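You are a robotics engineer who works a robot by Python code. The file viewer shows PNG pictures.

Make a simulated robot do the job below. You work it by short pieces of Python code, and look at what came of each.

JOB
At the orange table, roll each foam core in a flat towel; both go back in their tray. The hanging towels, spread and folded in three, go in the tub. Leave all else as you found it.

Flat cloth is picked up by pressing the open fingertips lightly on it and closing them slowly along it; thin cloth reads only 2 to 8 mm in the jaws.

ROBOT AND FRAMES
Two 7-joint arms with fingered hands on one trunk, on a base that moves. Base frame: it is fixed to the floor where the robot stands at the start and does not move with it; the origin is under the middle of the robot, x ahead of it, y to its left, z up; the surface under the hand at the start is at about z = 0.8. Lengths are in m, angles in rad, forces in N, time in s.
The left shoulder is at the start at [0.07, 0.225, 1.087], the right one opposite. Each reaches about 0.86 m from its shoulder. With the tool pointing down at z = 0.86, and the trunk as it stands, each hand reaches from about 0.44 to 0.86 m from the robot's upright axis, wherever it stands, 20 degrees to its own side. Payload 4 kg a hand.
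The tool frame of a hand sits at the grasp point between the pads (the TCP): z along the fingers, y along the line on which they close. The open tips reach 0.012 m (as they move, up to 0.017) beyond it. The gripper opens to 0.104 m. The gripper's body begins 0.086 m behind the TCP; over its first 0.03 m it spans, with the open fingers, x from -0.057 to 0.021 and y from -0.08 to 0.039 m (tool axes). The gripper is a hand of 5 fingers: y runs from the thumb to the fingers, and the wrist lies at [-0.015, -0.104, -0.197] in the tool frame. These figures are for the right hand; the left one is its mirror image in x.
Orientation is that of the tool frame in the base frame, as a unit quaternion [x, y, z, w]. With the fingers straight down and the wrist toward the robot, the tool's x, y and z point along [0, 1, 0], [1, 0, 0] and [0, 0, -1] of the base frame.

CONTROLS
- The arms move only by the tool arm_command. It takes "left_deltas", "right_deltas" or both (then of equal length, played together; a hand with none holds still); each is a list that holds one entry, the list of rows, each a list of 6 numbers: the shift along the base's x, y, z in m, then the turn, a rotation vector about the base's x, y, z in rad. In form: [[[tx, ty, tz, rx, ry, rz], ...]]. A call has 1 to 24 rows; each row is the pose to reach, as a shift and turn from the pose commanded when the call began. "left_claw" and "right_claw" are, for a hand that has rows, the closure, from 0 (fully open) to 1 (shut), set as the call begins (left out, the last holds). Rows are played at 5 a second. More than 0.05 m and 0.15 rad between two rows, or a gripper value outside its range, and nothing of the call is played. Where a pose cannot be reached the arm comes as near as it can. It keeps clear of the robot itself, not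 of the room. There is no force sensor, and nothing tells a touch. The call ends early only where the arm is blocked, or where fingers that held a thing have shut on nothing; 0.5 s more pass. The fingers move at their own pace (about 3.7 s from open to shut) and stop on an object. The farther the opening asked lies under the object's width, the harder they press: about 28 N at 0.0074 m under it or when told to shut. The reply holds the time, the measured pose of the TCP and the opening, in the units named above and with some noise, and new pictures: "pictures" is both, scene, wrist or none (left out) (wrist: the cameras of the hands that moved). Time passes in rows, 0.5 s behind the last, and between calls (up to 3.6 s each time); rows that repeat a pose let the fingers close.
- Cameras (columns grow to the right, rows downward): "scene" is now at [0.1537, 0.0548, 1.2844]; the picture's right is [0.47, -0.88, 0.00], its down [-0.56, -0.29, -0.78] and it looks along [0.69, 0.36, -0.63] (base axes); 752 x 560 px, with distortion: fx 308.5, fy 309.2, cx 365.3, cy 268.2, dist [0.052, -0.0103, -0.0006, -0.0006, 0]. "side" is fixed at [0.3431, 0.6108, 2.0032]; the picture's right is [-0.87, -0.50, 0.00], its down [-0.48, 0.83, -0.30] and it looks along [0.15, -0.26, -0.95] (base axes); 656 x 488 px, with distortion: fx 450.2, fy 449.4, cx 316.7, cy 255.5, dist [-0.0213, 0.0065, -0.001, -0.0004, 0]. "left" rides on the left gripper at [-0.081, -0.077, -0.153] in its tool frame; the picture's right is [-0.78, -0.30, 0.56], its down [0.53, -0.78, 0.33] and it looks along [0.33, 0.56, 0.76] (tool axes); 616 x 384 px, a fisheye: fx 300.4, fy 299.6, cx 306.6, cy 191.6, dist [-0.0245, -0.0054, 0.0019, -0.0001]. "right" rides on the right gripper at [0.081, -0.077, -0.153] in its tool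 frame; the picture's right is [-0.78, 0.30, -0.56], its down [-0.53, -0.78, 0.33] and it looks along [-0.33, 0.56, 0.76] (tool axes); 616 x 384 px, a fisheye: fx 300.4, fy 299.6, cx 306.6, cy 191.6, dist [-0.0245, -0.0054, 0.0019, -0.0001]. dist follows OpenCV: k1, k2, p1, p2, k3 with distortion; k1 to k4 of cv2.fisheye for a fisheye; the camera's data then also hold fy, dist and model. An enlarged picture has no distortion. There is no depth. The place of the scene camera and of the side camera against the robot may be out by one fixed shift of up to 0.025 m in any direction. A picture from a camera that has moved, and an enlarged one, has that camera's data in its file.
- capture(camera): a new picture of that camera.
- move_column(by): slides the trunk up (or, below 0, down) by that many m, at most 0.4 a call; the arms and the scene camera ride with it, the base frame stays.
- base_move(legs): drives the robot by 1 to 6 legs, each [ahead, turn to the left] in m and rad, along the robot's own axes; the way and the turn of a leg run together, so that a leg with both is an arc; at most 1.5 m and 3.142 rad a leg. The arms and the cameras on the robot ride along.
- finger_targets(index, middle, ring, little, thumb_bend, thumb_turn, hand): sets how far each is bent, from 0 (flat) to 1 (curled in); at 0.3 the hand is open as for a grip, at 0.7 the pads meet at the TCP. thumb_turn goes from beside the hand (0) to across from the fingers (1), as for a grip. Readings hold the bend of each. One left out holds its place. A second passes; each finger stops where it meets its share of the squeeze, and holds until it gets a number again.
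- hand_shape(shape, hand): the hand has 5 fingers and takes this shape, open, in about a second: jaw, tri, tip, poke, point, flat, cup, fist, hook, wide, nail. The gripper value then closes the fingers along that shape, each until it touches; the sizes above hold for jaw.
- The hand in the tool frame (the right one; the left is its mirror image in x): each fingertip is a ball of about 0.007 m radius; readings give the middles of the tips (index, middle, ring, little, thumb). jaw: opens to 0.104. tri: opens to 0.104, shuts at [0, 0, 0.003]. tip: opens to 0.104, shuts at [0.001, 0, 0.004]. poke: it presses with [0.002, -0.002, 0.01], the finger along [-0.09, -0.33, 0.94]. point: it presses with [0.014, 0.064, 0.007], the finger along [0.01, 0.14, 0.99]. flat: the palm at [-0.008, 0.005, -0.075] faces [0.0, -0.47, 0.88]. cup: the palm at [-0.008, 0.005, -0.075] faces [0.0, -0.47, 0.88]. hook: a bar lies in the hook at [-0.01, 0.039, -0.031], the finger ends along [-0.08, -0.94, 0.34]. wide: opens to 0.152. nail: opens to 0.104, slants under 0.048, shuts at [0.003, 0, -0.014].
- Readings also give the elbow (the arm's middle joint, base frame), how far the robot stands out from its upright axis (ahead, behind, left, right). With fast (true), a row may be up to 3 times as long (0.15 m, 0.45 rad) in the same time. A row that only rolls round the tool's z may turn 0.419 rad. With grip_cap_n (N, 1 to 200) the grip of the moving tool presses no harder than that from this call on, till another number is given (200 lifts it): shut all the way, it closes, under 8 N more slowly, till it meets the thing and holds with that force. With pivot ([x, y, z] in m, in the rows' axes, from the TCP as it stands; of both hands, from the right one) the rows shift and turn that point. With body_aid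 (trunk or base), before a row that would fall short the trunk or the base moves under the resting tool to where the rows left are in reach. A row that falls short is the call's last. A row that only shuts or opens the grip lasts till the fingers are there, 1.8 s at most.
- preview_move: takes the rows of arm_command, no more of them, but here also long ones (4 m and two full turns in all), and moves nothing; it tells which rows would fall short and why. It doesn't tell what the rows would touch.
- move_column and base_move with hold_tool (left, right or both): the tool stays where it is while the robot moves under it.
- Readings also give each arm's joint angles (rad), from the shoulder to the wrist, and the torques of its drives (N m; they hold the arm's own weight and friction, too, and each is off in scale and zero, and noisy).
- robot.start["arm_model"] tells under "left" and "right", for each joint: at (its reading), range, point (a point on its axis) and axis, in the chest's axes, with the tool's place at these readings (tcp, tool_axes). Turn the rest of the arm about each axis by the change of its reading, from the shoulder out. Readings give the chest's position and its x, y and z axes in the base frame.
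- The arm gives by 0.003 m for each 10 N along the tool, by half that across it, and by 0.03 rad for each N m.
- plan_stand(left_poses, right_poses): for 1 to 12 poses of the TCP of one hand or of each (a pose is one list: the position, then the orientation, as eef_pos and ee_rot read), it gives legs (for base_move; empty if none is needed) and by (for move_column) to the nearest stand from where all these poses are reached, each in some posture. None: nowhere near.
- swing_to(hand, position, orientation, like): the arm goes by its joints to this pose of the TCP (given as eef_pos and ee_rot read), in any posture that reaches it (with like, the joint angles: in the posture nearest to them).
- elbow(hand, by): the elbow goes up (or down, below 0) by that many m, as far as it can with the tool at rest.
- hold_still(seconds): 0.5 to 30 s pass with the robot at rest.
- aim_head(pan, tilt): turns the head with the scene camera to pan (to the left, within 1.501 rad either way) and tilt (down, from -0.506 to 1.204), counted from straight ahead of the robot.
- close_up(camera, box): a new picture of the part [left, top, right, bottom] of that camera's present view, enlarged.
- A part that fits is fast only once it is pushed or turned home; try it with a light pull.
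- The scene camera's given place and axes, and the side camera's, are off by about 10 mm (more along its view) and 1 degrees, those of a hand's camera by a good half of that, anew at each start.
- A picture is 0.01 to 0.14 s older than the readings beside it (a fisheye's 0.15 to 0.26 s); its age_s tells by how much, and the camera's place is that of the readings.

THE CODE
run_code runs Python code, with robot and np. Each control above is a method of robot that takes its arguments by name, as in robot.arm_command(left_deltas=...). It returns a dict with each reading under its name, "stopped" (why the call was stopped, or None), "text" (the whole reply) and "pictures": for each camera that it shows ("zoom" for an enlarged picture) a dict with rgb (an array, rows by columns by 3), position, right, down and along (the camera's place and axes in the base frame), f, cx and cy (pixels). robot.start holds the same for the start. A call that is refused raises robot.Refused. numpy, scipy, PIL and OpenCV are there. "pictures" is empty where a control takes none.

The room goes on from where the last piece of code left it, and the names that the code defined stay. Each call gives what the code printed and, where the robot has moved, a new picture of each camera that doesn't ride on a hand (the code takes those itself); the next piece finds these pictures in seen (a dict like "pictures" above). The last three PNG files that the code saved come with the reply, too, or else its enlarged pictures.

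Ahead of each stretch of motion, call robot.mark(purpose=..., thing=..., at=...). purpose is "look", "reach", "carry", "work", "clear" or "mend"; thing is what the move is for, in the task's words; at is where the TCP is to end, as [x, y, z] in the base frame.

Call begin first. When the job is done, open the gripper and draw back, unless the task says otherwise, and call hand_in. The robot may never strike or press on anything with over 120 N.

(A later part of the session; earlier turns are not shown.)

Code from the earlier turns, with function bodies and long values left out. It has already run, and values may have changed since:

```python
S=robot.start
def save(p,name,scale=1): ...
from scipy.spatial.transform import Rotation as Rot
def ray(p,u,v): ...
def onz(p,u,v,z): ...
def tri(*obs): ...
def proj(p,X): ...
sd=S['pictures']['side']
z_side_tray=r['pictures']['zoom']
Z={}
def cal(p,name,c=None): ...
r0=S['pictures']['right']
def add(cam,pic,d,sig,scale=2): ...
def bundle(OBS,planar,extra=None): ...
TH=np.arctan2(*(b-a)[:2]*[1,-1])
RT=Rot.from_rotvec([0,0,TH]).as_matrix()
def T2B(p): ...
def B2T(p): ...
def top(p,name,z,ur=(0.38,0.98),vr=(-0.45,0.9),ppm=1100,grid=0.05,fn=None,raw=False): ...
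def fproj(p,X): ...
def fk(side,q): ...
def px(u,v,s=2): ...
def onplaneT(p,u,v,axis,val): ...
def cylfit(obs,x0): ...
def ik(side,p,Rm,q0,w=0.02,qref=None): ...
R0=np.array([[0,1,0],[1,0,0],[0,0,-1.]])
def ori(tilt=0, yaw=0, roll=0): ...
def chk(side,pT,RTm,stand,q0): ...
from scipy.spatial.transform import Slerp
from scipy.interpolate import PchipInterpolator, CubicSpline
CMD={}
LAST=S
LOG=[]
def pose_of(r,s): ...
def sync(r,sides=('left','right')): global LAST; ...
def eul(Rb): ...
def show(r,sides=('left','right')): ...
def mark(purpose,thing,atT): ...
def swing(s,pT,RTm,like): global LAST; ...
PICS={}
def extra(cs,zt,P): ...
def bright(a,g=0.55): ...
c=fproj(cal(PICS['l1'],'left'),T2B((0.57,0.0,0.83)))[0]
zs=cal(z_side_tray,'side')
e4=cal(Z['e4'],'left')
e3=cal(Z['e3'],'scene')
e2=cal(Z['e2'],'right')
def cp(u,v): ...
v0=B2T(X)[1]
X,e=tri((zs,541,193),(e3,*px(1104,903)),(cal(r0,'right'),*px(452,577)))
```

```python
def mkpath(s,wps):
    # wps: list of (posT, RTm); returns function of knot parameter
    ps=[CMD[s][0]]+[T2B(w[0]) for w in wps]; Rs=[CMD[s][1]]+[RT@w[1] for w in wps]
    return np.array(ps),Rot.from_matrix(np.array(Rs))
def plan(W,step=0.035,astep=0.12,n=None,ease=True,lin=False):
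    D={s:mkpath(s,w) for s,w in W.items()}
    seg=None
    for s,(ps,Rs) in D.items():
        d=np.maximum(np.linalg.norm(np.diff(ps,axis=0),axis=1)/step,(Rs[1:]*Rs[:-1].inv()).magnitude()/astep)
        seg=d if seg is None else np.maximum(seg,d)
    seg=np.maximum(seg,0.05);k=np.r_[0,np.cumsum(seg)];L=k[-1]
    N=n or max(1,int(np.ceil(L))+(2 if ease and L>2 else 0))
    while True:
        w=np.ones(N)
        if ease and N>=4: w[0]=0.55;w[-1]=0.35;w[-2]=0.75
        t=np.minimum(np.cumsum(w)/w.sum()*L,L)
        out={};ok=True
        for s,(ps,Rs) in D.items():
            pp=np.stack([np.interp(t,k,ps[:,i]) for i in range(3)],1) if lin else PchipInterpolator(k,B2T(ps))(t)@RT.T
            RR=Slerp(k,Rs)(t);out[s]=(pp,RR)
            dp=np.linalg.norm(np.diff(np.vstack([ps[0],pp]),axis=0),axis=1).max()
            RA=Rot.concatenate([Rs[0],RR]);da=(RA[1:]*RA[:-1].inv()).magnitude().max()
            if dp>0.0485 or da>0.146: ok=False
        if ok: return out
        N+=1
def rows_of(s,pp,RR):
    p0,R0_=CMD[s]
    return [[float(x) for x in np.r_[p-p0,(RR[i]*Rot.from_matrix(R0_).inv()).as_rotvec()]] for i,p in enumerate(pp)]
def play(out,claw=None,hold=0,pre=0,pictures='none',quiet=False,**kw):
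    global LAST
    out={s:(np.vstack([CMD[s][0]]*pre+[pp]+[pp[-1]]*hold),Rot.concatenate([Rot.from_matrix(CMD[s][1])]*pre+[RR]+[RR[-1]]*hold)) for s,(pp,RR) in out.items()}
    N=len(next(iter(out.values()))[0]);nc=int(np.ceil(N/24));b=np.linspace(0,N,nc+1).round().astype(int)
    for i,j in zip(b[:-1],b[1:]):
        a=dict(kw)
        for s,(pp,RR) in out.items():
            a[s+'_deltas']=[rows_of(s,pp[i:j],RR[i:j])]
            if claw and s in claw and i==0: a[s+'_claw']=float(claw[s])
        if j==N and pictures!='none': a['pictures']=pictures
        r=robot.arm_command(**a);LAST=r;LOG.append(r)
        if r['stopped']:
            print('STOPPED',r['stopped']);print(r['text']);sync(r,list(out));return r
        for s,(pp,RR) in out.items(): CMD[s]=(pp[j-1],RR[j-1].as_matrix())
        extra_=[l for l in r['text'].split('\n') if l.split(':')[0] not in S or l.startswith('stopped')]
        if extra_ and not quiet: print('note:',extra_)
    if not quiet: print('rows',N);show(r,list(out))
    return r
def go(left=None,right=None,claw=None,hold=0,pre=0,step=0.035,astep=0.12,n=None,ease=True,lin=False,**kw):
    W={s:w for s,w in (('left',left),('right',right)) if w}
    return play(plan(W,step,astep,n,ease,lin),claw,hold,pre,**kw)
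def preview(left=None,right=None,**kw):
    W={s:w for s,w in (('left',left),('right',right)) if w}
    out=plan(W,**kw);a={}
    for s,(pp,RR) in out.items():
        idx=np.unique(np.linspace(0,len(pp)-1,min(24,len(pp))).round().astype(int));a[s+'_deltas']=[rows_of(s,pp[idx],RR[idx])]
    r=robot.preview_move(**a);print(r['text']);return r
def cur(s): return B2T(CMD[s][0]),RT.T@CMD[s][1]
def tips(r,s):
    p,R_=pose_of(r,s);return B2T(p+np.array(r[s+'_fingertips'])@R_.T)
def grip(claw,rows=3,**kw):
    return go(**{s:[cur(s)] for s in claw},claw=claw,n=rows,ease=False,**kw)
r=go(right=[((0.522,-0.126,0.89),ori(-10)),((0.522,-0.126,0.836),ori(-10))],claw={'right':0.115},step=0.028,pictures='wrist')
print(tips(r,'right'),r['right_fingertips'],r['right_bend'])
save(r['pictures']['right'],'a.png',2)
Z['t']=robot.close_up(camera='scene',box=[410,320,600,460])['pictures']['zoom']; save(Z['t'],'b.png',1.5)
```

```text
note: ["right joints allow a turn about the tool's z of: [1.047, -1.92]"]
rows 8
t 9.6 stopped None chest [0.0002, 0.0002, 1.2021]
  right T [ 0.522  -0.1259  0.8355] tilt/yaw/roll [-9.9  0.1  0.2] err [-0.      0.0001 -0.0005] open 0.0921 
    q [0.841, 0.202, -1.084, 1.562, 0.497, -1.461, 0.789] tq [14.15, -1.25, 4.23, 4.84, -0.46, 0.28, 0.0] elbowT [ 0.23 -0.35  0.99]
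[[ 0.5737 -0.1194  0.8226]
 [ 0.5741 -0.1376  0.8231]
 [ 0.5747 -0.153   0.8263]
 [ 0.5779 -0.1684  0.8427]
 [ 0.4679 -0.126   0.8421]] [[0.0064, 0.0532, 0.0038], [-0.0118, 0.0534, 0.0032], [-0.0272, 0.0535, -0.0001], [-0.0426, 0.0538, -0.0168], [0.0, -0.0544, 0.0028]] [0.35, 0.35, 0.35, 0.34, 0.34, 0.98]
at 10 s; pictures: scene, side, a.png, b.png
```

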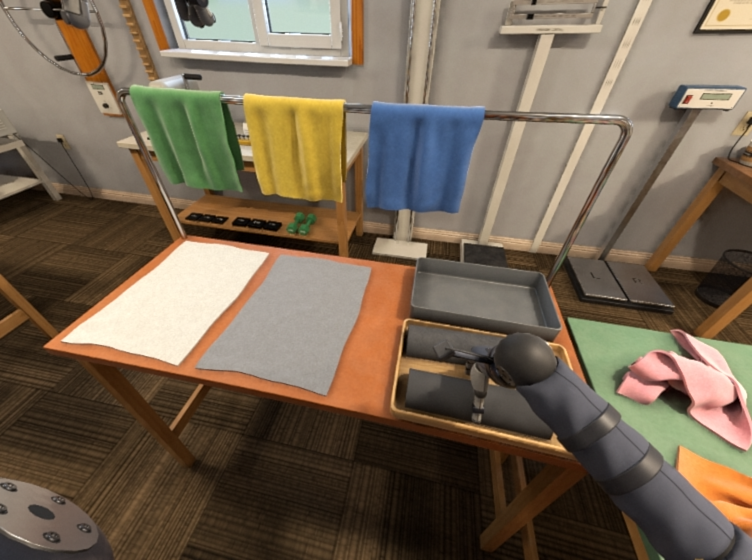

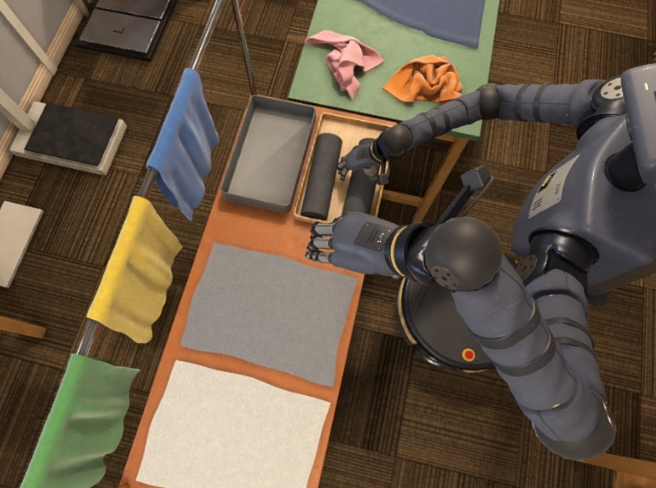

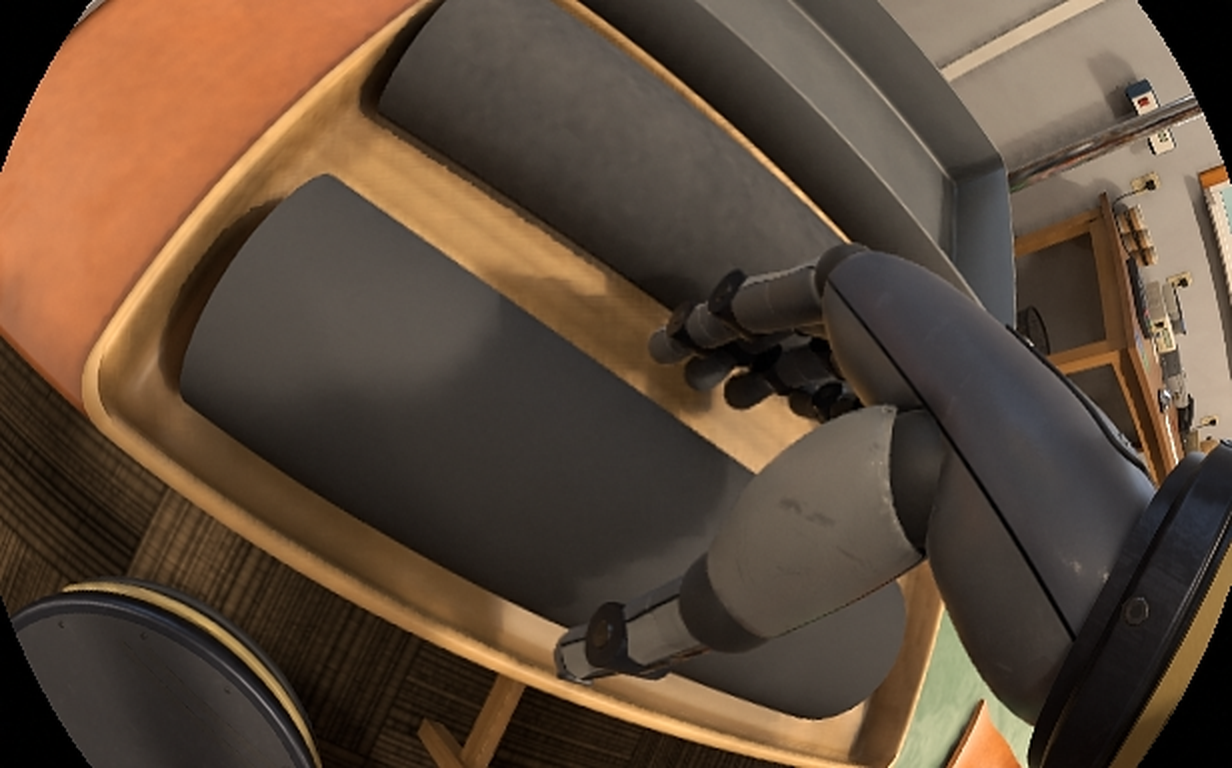

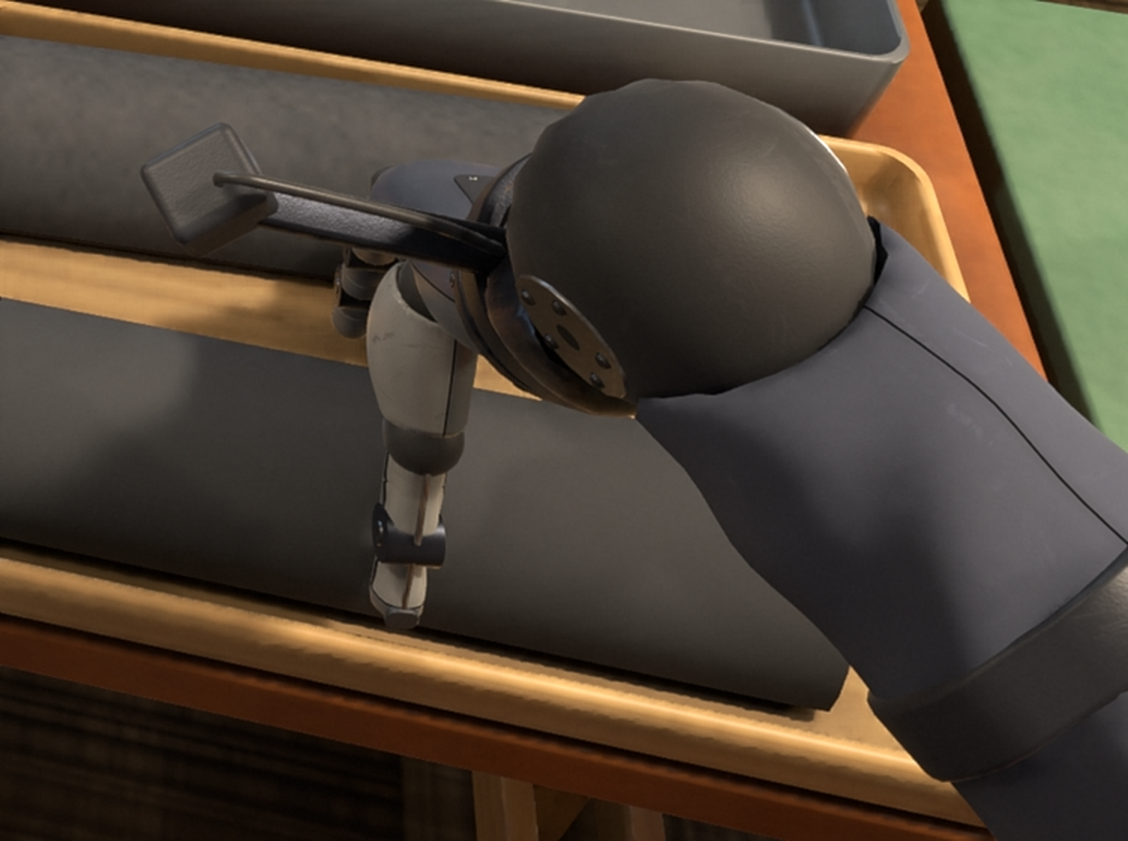

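```python
r=go(right=[((0.521,-0.126,0.832),ori(-10))],claw={'right':1.0},n=2,ease=False,hold=4,grip_cap_n=14,pictures='wrist')
print(tips(r,'right'),r['right_fingertips'],r['right_bend'])
save(r['pictures']['right'],'a.png',2)
```

```text
note: ["right joints allow a turn about the tool's z of: [1.745, -1.92]"]
rows 6
t 11.3 stopped None chest [0.0002, 0.0002, 1.2021]
  right T [ 0.521  -0.1261  0.832 ] tilt/yaw/roll [-9.9  0.1  0.2] err [-0.     -0.0001  0.    ] open 0.0642 
    q [0.836, 0.204, -1.087, 1.56, 0.494, -1.454, 0.789] tq [14.94, -1.88, 4.22, 4.61, -0.41, 0.31, 0.0] elbowT [ 0.23 -0.35  0.99]
[[ 0.5586 -0.1201  0.8213]
 [ 0.5592 -0.1366  0.8217]
 [ 0.5586 -0.1528  0.8256]
 [ 0.5577 -0.1687  0.8372]
 [ 0.4814 -0.1253  0.8352]] [[0.0059, 0.0389, 0.0041], [-0.0106, 0.0394, 0.0036], [-0.0268, 0.0381, -0.0002], [-0.0426, 0.0352, -0.0116], [0.0009, -0.0395, 0.0036]] [0.46, 0.46, 0.47, 0.49, 0.45, 0.99]
at 11 s; pictures: scene, side, a.png
```

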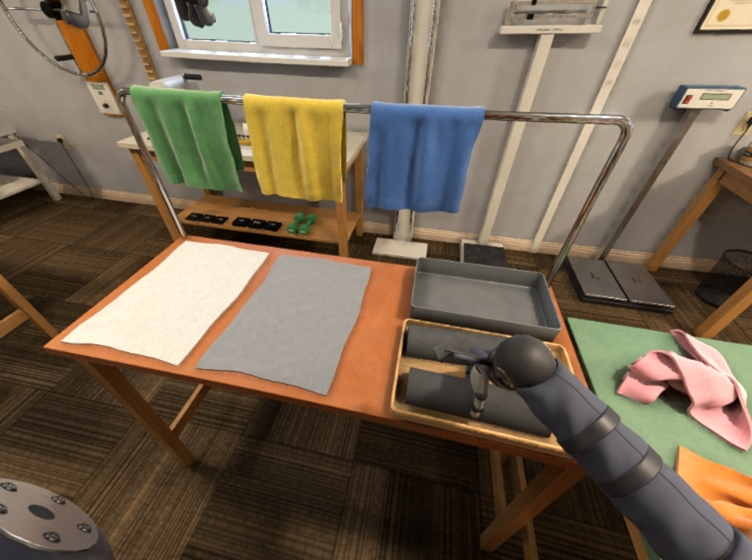

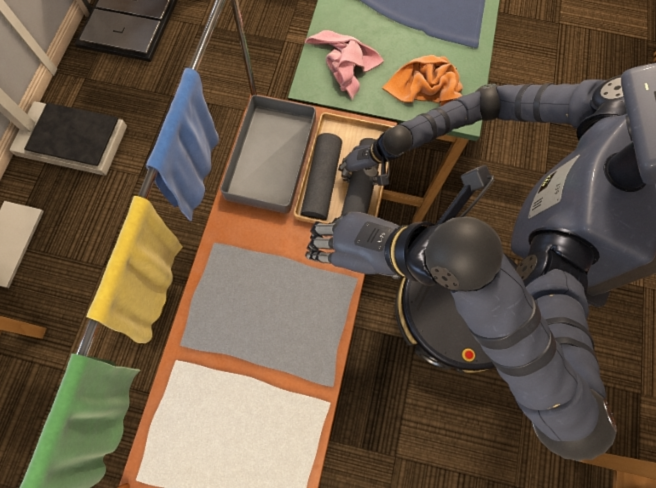

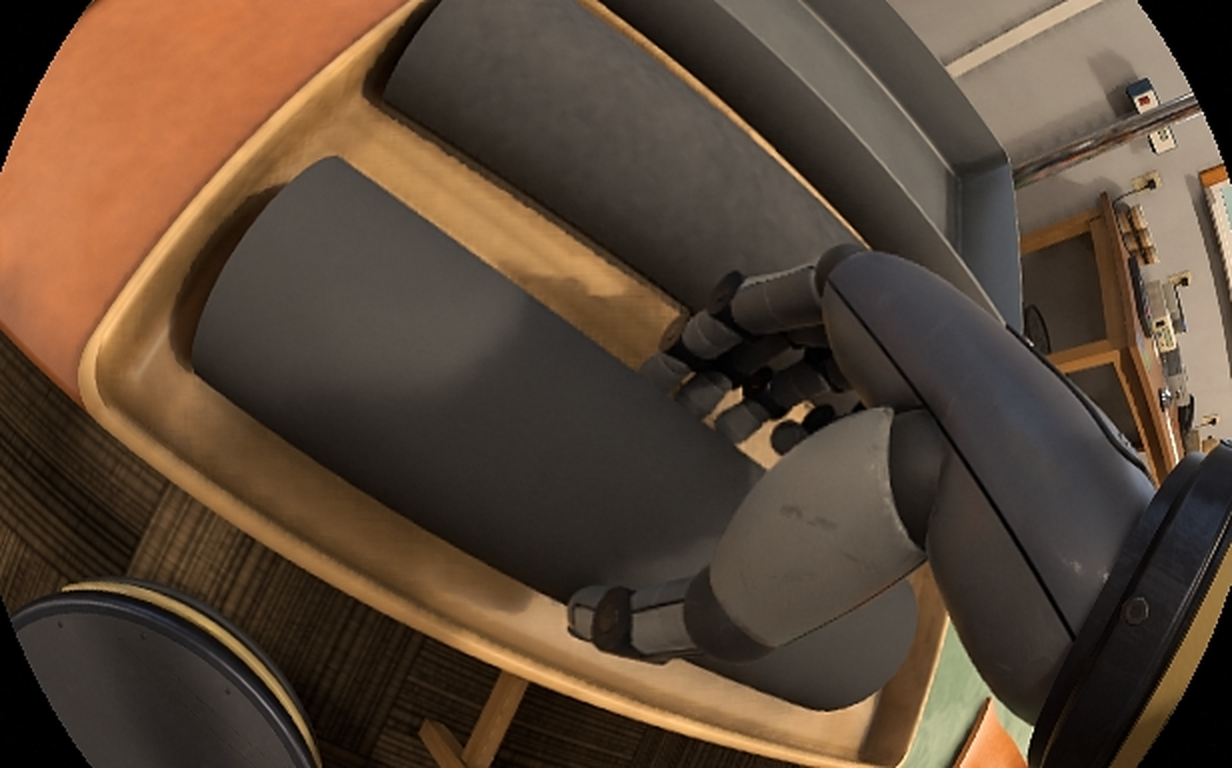

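```python
mark('carry','near foam core to the white towel',(0.66,0.645,0.832))
r=go(right=[((0.521,-0.126,0.87),ori(-10)),((0.52,-0.11,0.98),ori(-10))],step=0.028,pictures='wrist')
print(tips(r,'right'),r['right_fingertips'],r['right_bend'])
save(r['pictures']['right'],'a.png',2)
print('left table leg foot',B2T(onz(cal(PICS['sc1'],'scene'),*px(112,672),0.0)), 'side view of it',[B2T(onz(cal(sd,'side'),*px(1148,905),z)) for z in (0,0.4,0.75)])
save(robot.capture(camera='left')['pictures']['left'],'b.png',1.5)
```

```text
note: ["right joints allow a turn about the tool's z of: [1.745, -2.269]"]
rows 8
t 13.4 stopped None chest [0.0002, 0.0001, 1.2015]
  right T [ 0.5199 -0.1101  0.9795] tilt/yaw/roll [-9.9  0.1  0. ] err [-0.0001 -0.0001 -0.0005] open 0.0465 
    q [1.18, 0.197, -1.124, 1.67, 0.794, -1.679, 0.934] tq [15.24, -1.51, 6.43, 2.37, -0.51, 0.28, -0.03] elbowT [ 0.29 -0.37  1.08]
[[ 0.5484 -0.1035  0.9704]
 [ 0.5489 -0.1212  0.9702]
 [ 0.55   -0.1368  0.9745]
 [ 0.5479 -0.1533  0.9861]
 [ 0.4882 -0.1109  0.9816]] [[0.0065, 0.0297, 0.004], [-0.0112, 0.0302, 0.0042], [-0.0268, 0.0305, -0.0003], [-0.0433, 0.0264, -0.0113], [-0.0008, -0.0316, 0.0034]] [0.52, 0.52, 0.53, 0.56, 0.54, 1.0]
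left table leg foot [0.8988 1.8991 0.    ] side view of it [array([-0.588 ,  0.4643,  0.    ]), array([-0.3716,  0.4697,  0.4   ]), array([-0.1822,  0.4744,  0.75  ])]
at 13 s; pictures: scene, side, a.png, b.png
```

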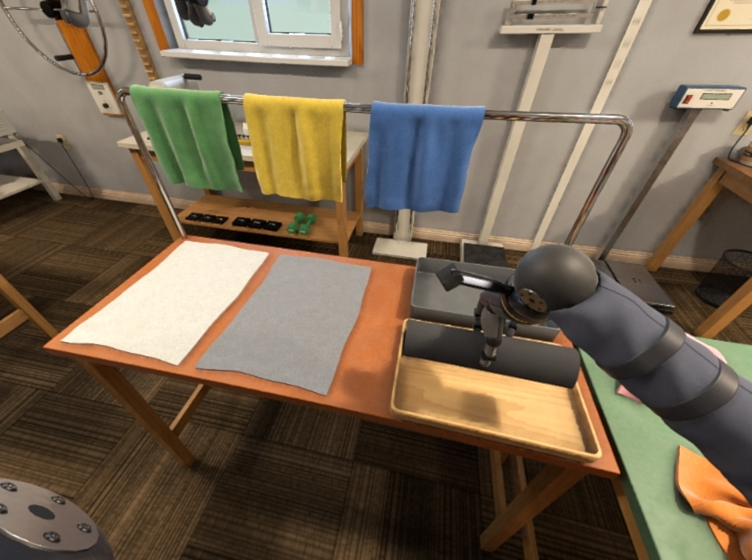

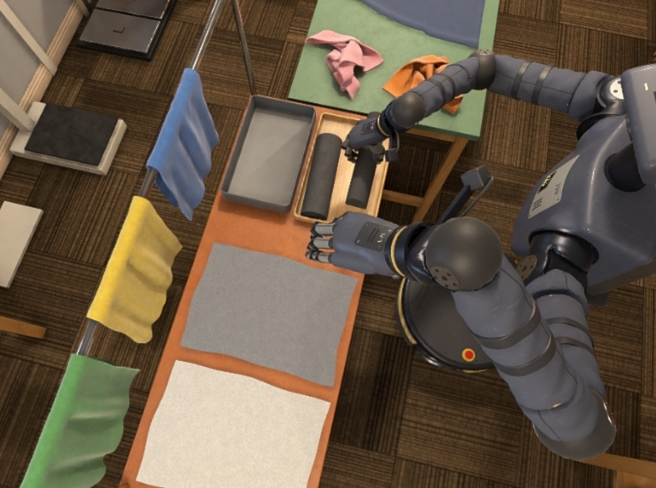

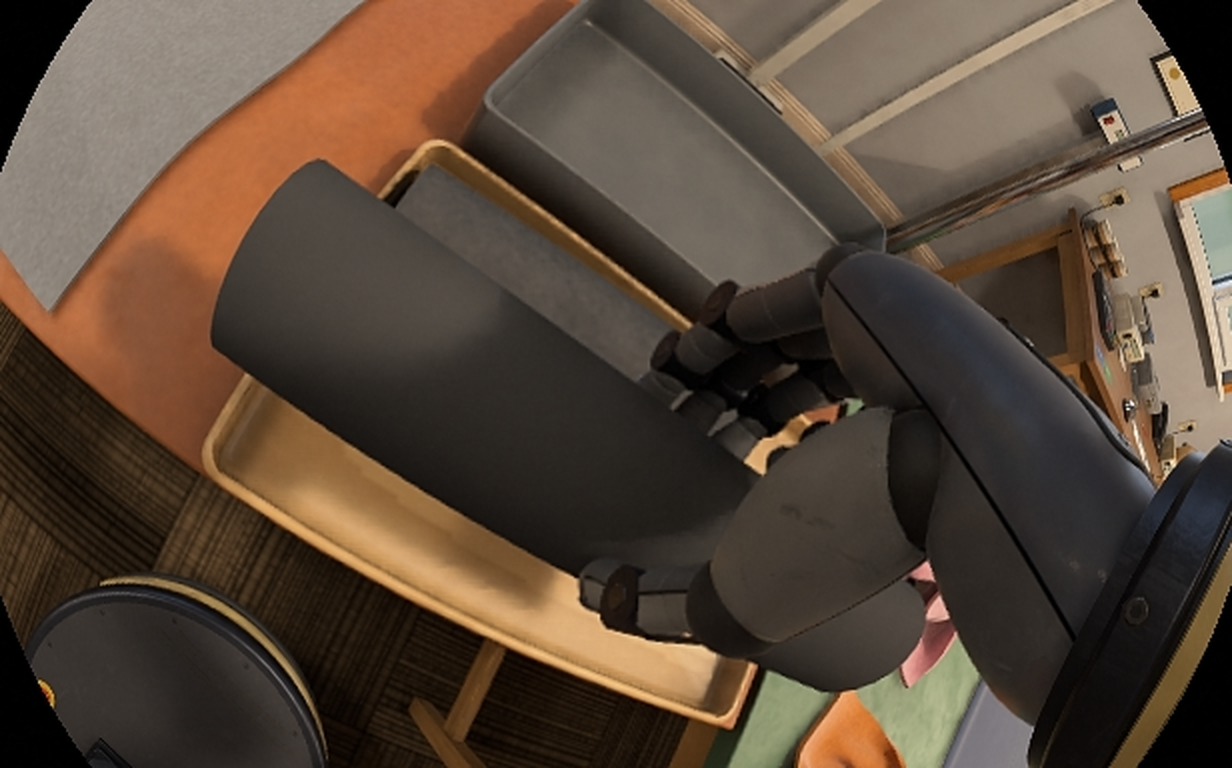

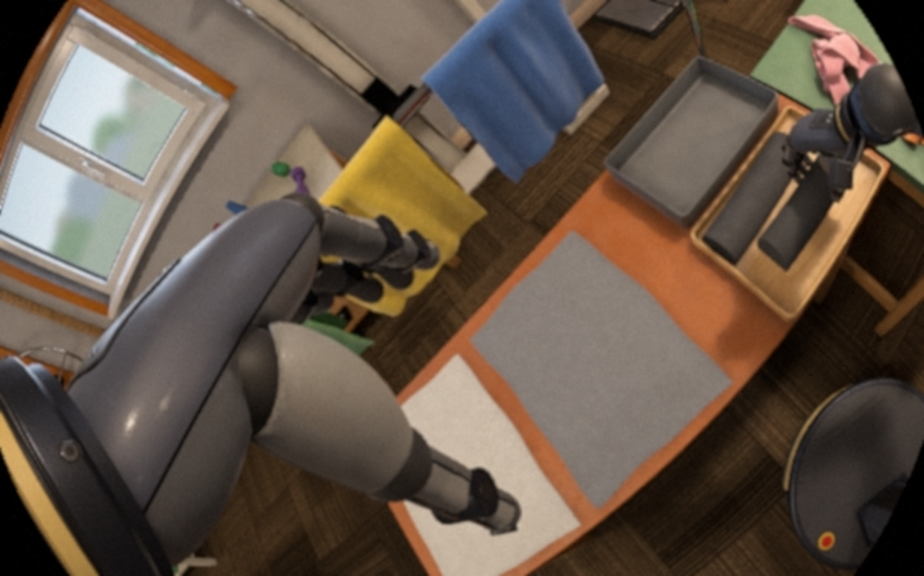

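```python
def zoomT(cam,pT,half,fn=None,pic=None,g=None,scale=2):
    pic=pic or robot.capture(camera=cam)['pictures'][cam]
    c=fproj(cal(pic,cam),T2B(pT))[0];H,W=pic['rgb'].shape[:2]
    hy=half if cam in('left','right') else half*H/W
    x0=int(np.clip(c[0]-half,0,W-2*half));y0=int(np.clip(c[1]-hy,0,H-2*hy))
    z=robot.close_up(camera=cam,box=[x0,y0,int(x0+2*half),int(y0+2*hy)])['pictures']['zoom']
    if fn: save(bright(z['rgb'],g) if g else z,fn,scale)
    return z
za=zoomT('left',(0.52,-0.05,0.96),45,'a.png',g=0.6)
zb=zoomT('side',(0.52,-0.08,0.96),55,'b.png',g=0.6)
zc_=zoomT('scene',(0.52,-0.11,0.96),110,'c.png',g=0.6)
```

```text
at 13 s; pictures: a.png, b.png, c.png
```

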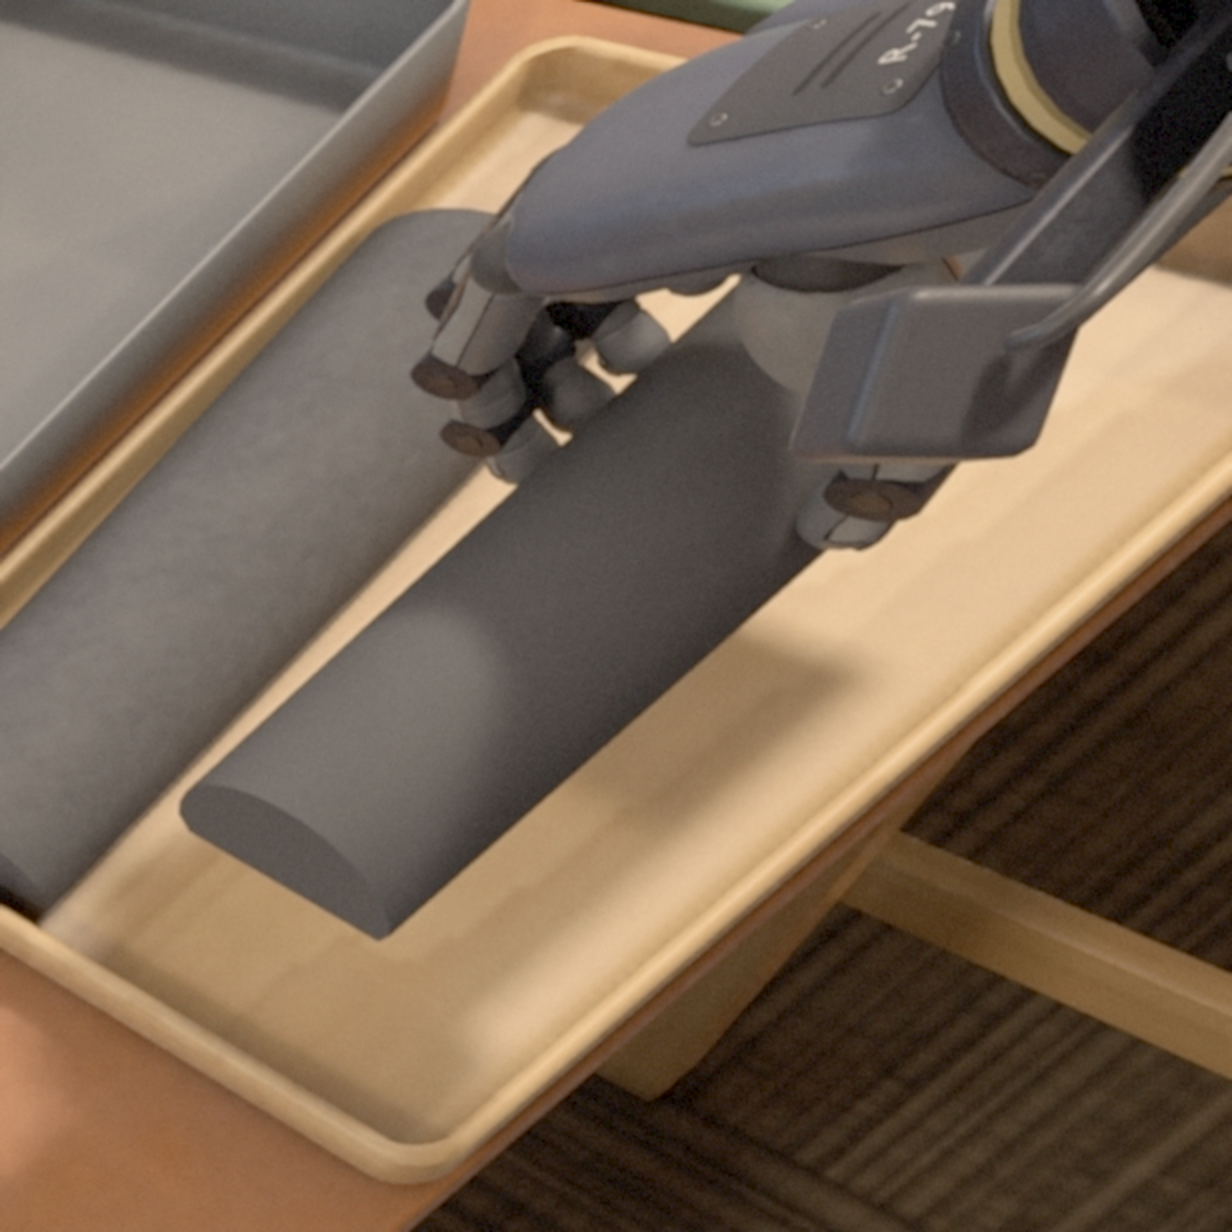

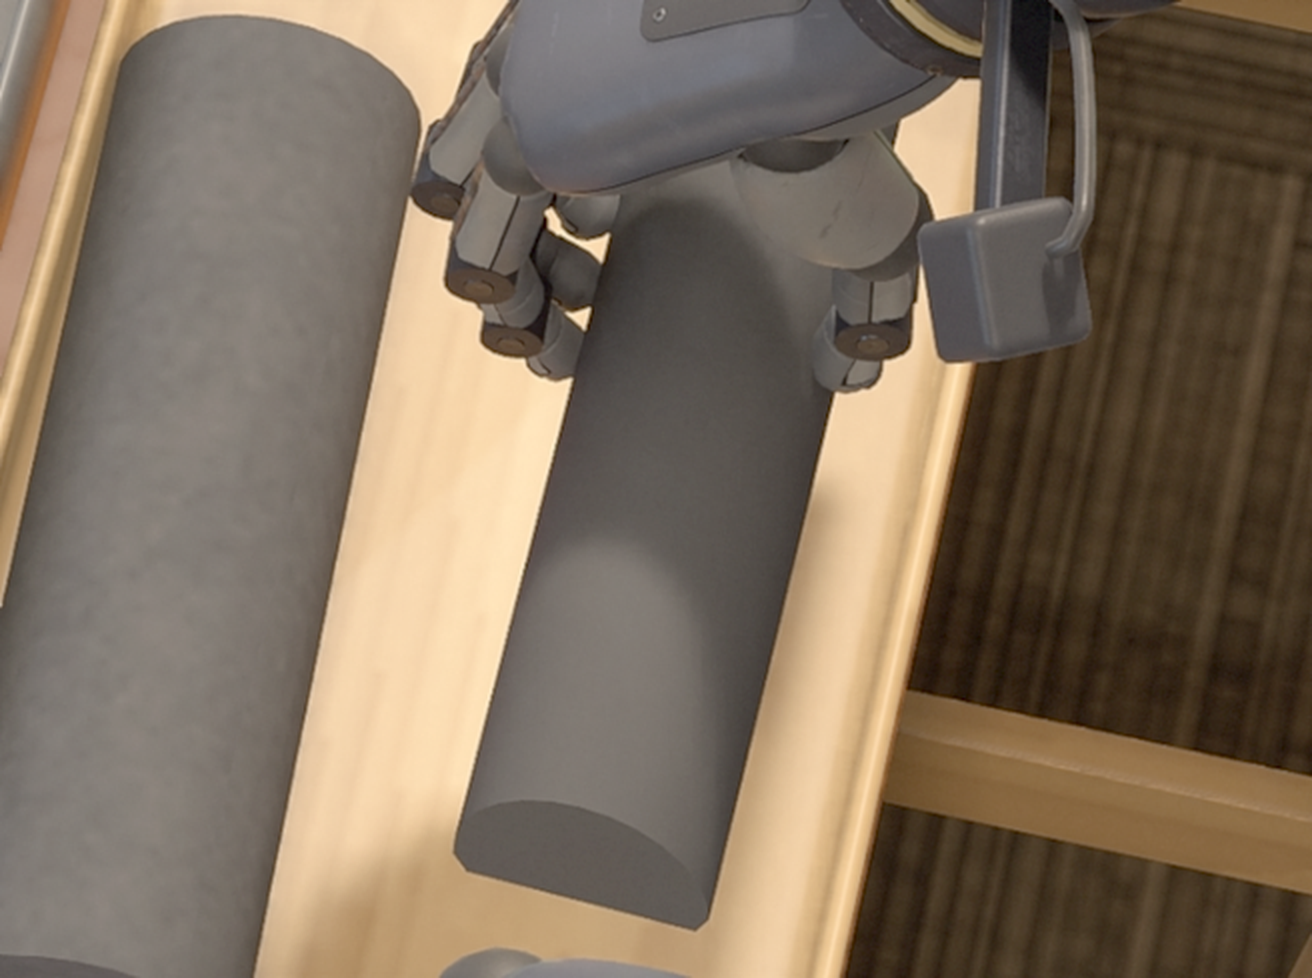

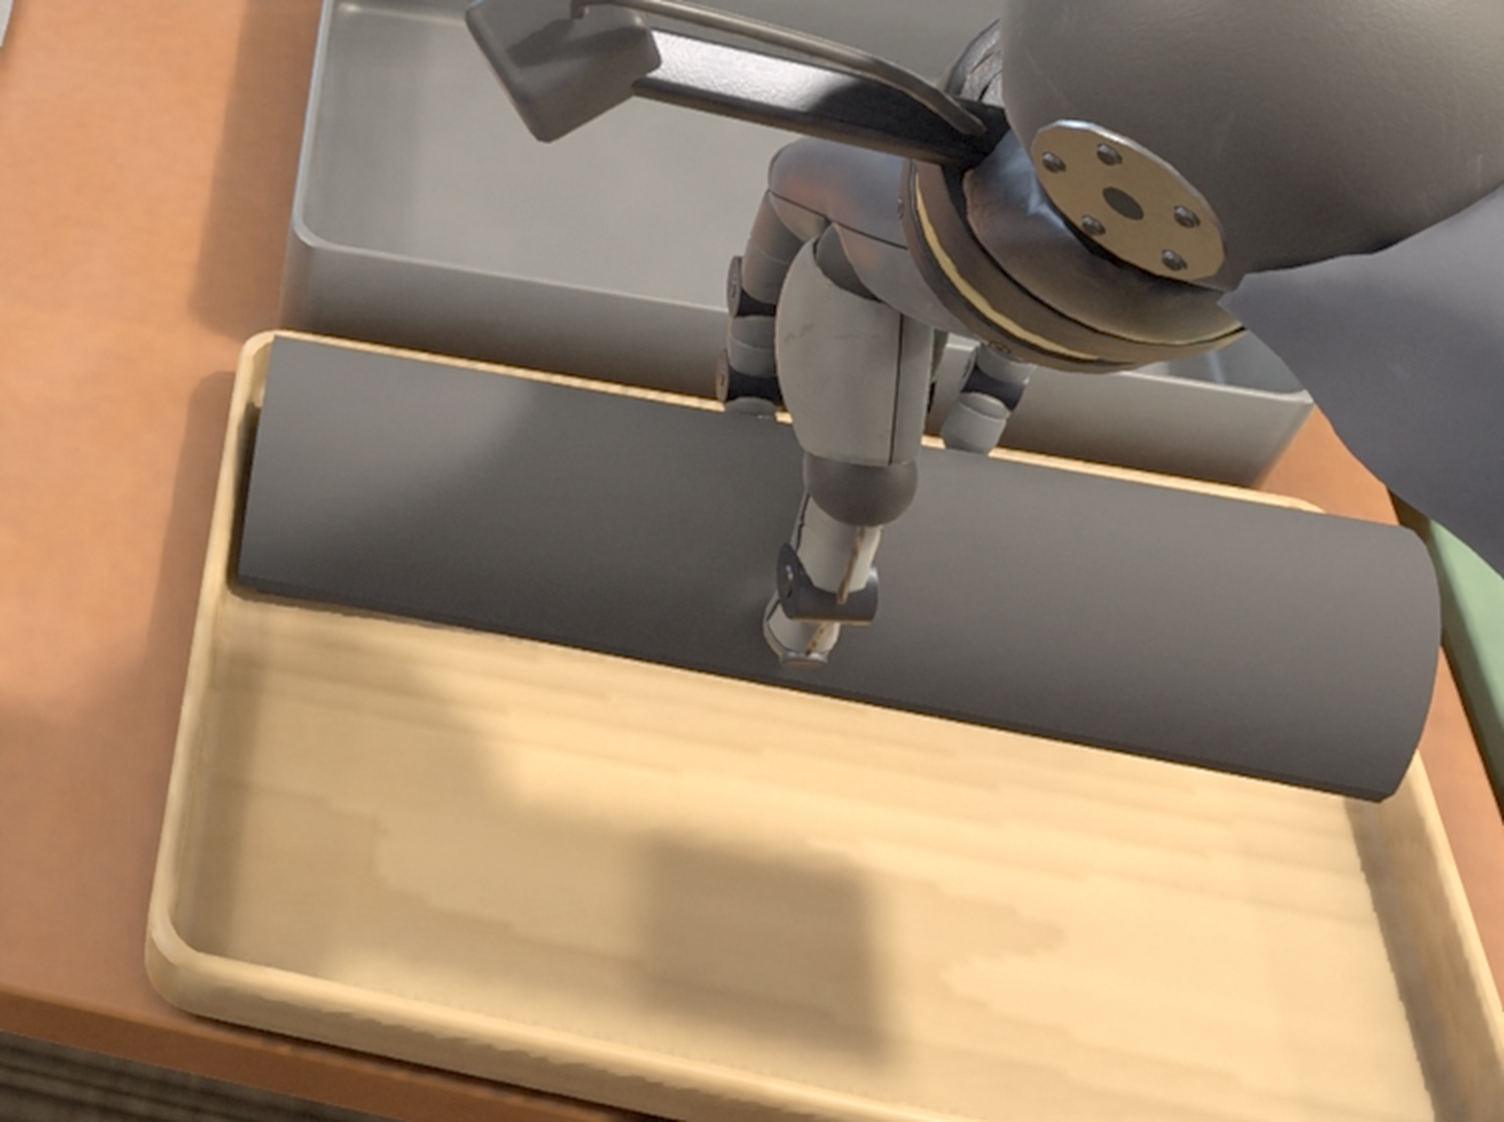

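```python
qn=np.array([0.7,0.55,-1.0,2.0,0.3,-1.5,1.0])
for st in [(0.13,0.62,0,1.2),(0.145,0.62,0,1.2),(0.145,0.62,0,1.27)]:
    print(st)
    for nm,s,p,R_ in [('near R','right',(0.495,0.535,0.82),ori()),('near L','left',(0.495,0.755,0.82),ori()),('near lift R','right',(0.52,0.535,0.93),ori()),('far R','right',(0.875,0.53,0.82),ori()),('far L','left',(0.875,0.75,0.82),ori()),('over R','right',(0.74,0.53,0.83),ori(-25)),('back R','right',(0.58,0.53,0.83),ori(30)),('core','right',(0.66,0.645,0.83),ori(-10))]:
        q,e,el=chk(s,p,R_,st,qn);print('  ',nm,q.round(2),round(e,4),el.round(2))
```

```text
(0.13, 0.62, 0, 1.2)
   near R [ 0.41  0.59 -1.17  2.32 -0.   -1.69  1.24] 0.0 [ 0.19 -0.39 -0.26]
   near L [ 0.37  0.78 -1.1   2.38  0.06 -1.57  1.24] 0.0 [ 0.17  0.44 -0.23]
   near lift R [ 0.69  0.51 -1.04  2.44  0.32 -1.99  1.22] 0.0 [ 0.27 -0.37 -0.22]
   far R [ 1.05  0.09 -0.95  0.74  0.46 -0.97  0.62] 0.0001 [ 0.36 -0.24 -0.15]
   far L [ 1.03  0.18 -0.93  0.81  0.51 -0.97  0.57] 0.0001 [ 0.36  0.27 -0.16]
   over R [ 0.95  0.21 -0.88  1.13  0.67 -1.55  0.63] 0.0 [ 0.34 -0.28 -0.18]
   back R [ 0.38  0.63 -1.28  2.16 -0.6  -1.38  1.41] 0.0 [ 0.18 -0.4  -0.26]
   core [ 0.79  0.14 -1.06  1.56  0.35 -1.6   1.04] 0.0 [ 0.31 -0.25 -0.22]
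(0.145, 0.62, 0, 1.2)
   near R [ 0.39  0.6  -1.2   2.36 -0.04 -1.72  1.26] 0.0 [ 0.18 -0.39 -0.26]
   near L [ 0.34  0.79 -1.13  2.42  0.02 -1.59  1.26] 0.0 [ 0.16  0.45 -0.23]
   near lift R [ 0.78  0.55 -1.15  2.48  0.37 -1.99  1.35] 0.0 [ 0.28 -0.38 -0.2 ]
   far R [ 1.01  0.14 -0.96  0.87  0.45 -1.02  0.67] 0.0001 [ 0.35 -0.26 -0.17]
   far L [ 0.99  0.23 -0.94  0.93  0.49 -1.02  0.62] 0.0001 [ 0.35  0.28 -0.17]
   over R [ 0.92  0.24 -0.88  1.22  0.67 -1.58  0.67] 0.0 [ 0.34 -0.29 -0.19]
   back R [ 0.36  0.64 -1.3   2.19 -0.64 -1.41  1.42] 0.0 [ 0.17 -0.41 -0.26]
   core [ 0.77  0.15 -1.07  1.62  0.34 -1.63  1.06] 0.0 [ 0.31 -0.26 -0.23]
(0.145, 0.62, 0, 1.27)
   near R [ 0.3   0.61 -1.24  2.18 -0.15 -1.5   1.31] 0.0 [ 0.16 -0.4  -0.27]
   near L [ 0.26  0.77 -1.18  2.23 -0.1  -1.39  1.31] 0.0 [ 0.14  0.44 -0.24]
   near lift R [ 0.5   0.56 -1.12  2.38  0.1  -1.8   1.22] 0.0 [ 0.22 -0.39 -0.25]
   far R [ 0.98  0.05 -0.98  0.62  0.42 -0.81  0.65] 0.0001 [ 0.35 -0.23 -0.18]
   far L [ 0.95  0.15 -0.96  0.69  0.47 -0.81  0.6 ] 0.0001 [ 0.34  0.26 -0.18]
   over R [ 0.86  0.2  -0.92  1.07  0.62 -1.41  0.64] 0.0 [ 0.32 -0.28 -0.2 ]
   back R [ 0.33  0.61 -1.37  1.98 -0.74 -1.3   1.6 ] 0.0 [ 0.17 -0.4  -0.26]
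   core [ 0.69  0.15 -1.11  1.49  0.26 -1.46  1.07] 0.0 [ 0.29 -0.26 -0.25]
at 13 s; pictures: none, as the robot has not moved
```

```python
def legs_to(uvh):
    x,y,h=LAST['robot x, y, heading'];tgt=T2B((uvh[0],uvh[1],0))[:2];d=tgt-np.array(LAST['chest position'][:2])
    a=np.arctan2(d[1],d[0]);wrap=lambda t:(t+np.pi)%(2*np.pi)-np.pi
    return [[0.0,float(wrap(a-h))],[float(np.linalg.norm(d)),0.0],[0.0,float(wrap(TH+np.radians(uvh[2])-a))]]
pT=B2T((0.40,0.32,1.05));Rl=RT.T@R0
q,e,_=chk('left',pT,Rl,(0,0,-np.degrees(TH),1.2),qn);print(q,e)
r=swing('left',pT,Rl,q);show(r)
L=legs_to((0.135,0.62,0));print(L)
r=robot.base_move(legs=L);sync(r);show(r);print(r['robot x, y, heading'],B2T(r['chest position']),np.degrees(r['robot x, y, heading'][2]-TH))
r=robot.aim_head(pan=0.0,tilt=0.85);LAST=r
```

```text
[ 0.3247  0.9187  0.1942  2.4492  1.0184 -1.9163  0.6076] 5.004689437242578e-05
t 15.6 stopped None chest [0.0003, 0.0001, 1.201]
  left T [0.4734 0.196  1.0496] tilt/yaw/roll [  0.1 -16.1  -0.2] err [ 0.0002 -0.0002 -0.0004] open 0.1038 
    q [-0.056, 1.468, 0.302, 2.45, 1.206, -1.379, 0.866] tq [5.65, 10.79, 5.86, -0.87, -0.44, 0.45, -0.04] elbowT [0.24 0.51 1.17]
  right T [ 0.5202 -0.1098  0.9797] tilt/yaw/roll [-9.8  0.1  0.2] err [ 0.0002  0.0002 -0.0003] open 0.0456 
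    q [1.18, 0.197, -1.122, 1.67, 0.794, -1.679, 0.932] tq [16.02, -0.97, 5.54, 3.21, -0.5, 0.26, -0.04] elbowT [ 0.29 -0.37  1.08]
[[0.0, 1.6376182553679728], [0.6344478702360022, 0.0], [0.0, -1.356883245451209]]
t 27.1 stopped None chest [-0.0518, 0.6479, 1.201]
  left T [0.5303 0.9564 1.0498] tilt/yaw/roll [-0.  -0.  -0.2] err [0. 0. 0.] open 0.1038 
    q [-0.052, 1.468, 0.3, 2.45, 1.21, -1.381, 0.866] tq [5.88, 11.32, 5.52, -0.84, -0.63, 0.58, 0.04] elbowT [0.22 1.19 1.17]
  right T [0.6603 0.6753 0.9801] tilt/yaw/roll [-10.2  16.1  -0. ] err [0. 0. 0.] open 0.045 
    q [1.182, 0.194, -1.121, 1.665, 0.798, -1.684, 0.93] tq [16.32, -1.55, 5.65, 2.62, -0.46, 0.2, 0.01] elbowT [0.51 0.37 1.08]
[-0.0526, 0.6491, 0.282] [0.1304 0.6368 1.201 ] 0.015182813382258756
at 28 s; pictures: scene, side
```

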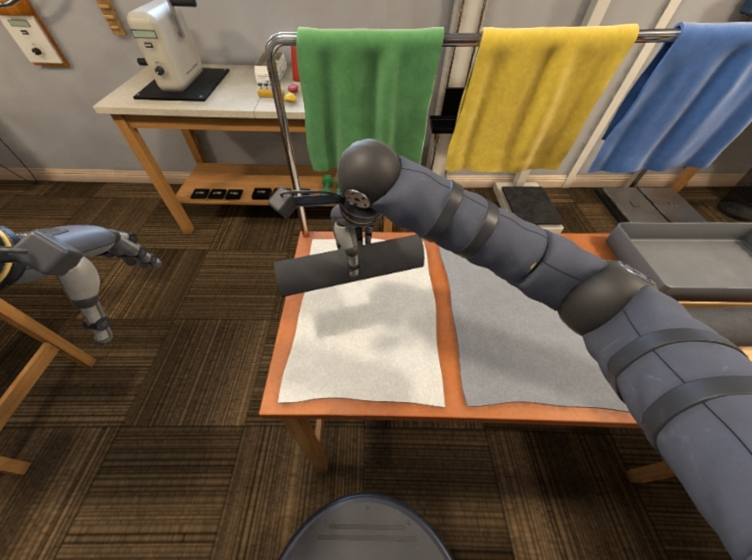

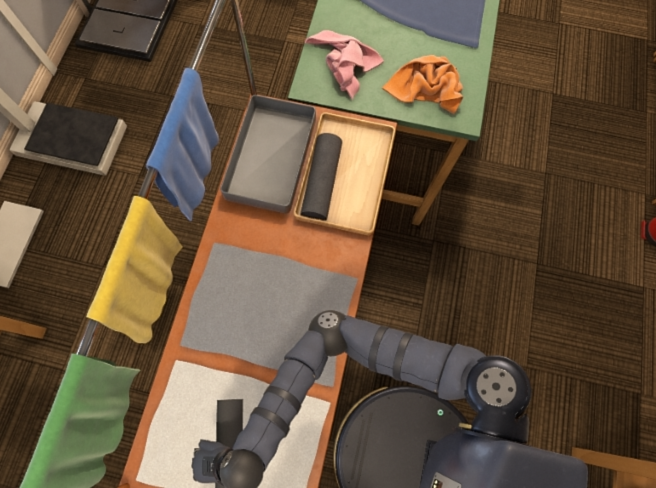

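```python
PICS['sc2']=seen['scene'];PICS['r3']=robot.capture(camera='right')['pictures']['right'];PICS['l2']=robot.capture(camera='left')['pictures']['left']
Z['w1']=robot.close_up(camera='scene',box=[240,220,520,428])['pictures']['zoom'];save(Z['w1'],'a.png',2)
save(PICS['r3'],'b.png',2);save(PICS['l2'],'c.png',2)
```

```text
at 28 s; pictures: a.png, b.png, c.png
```

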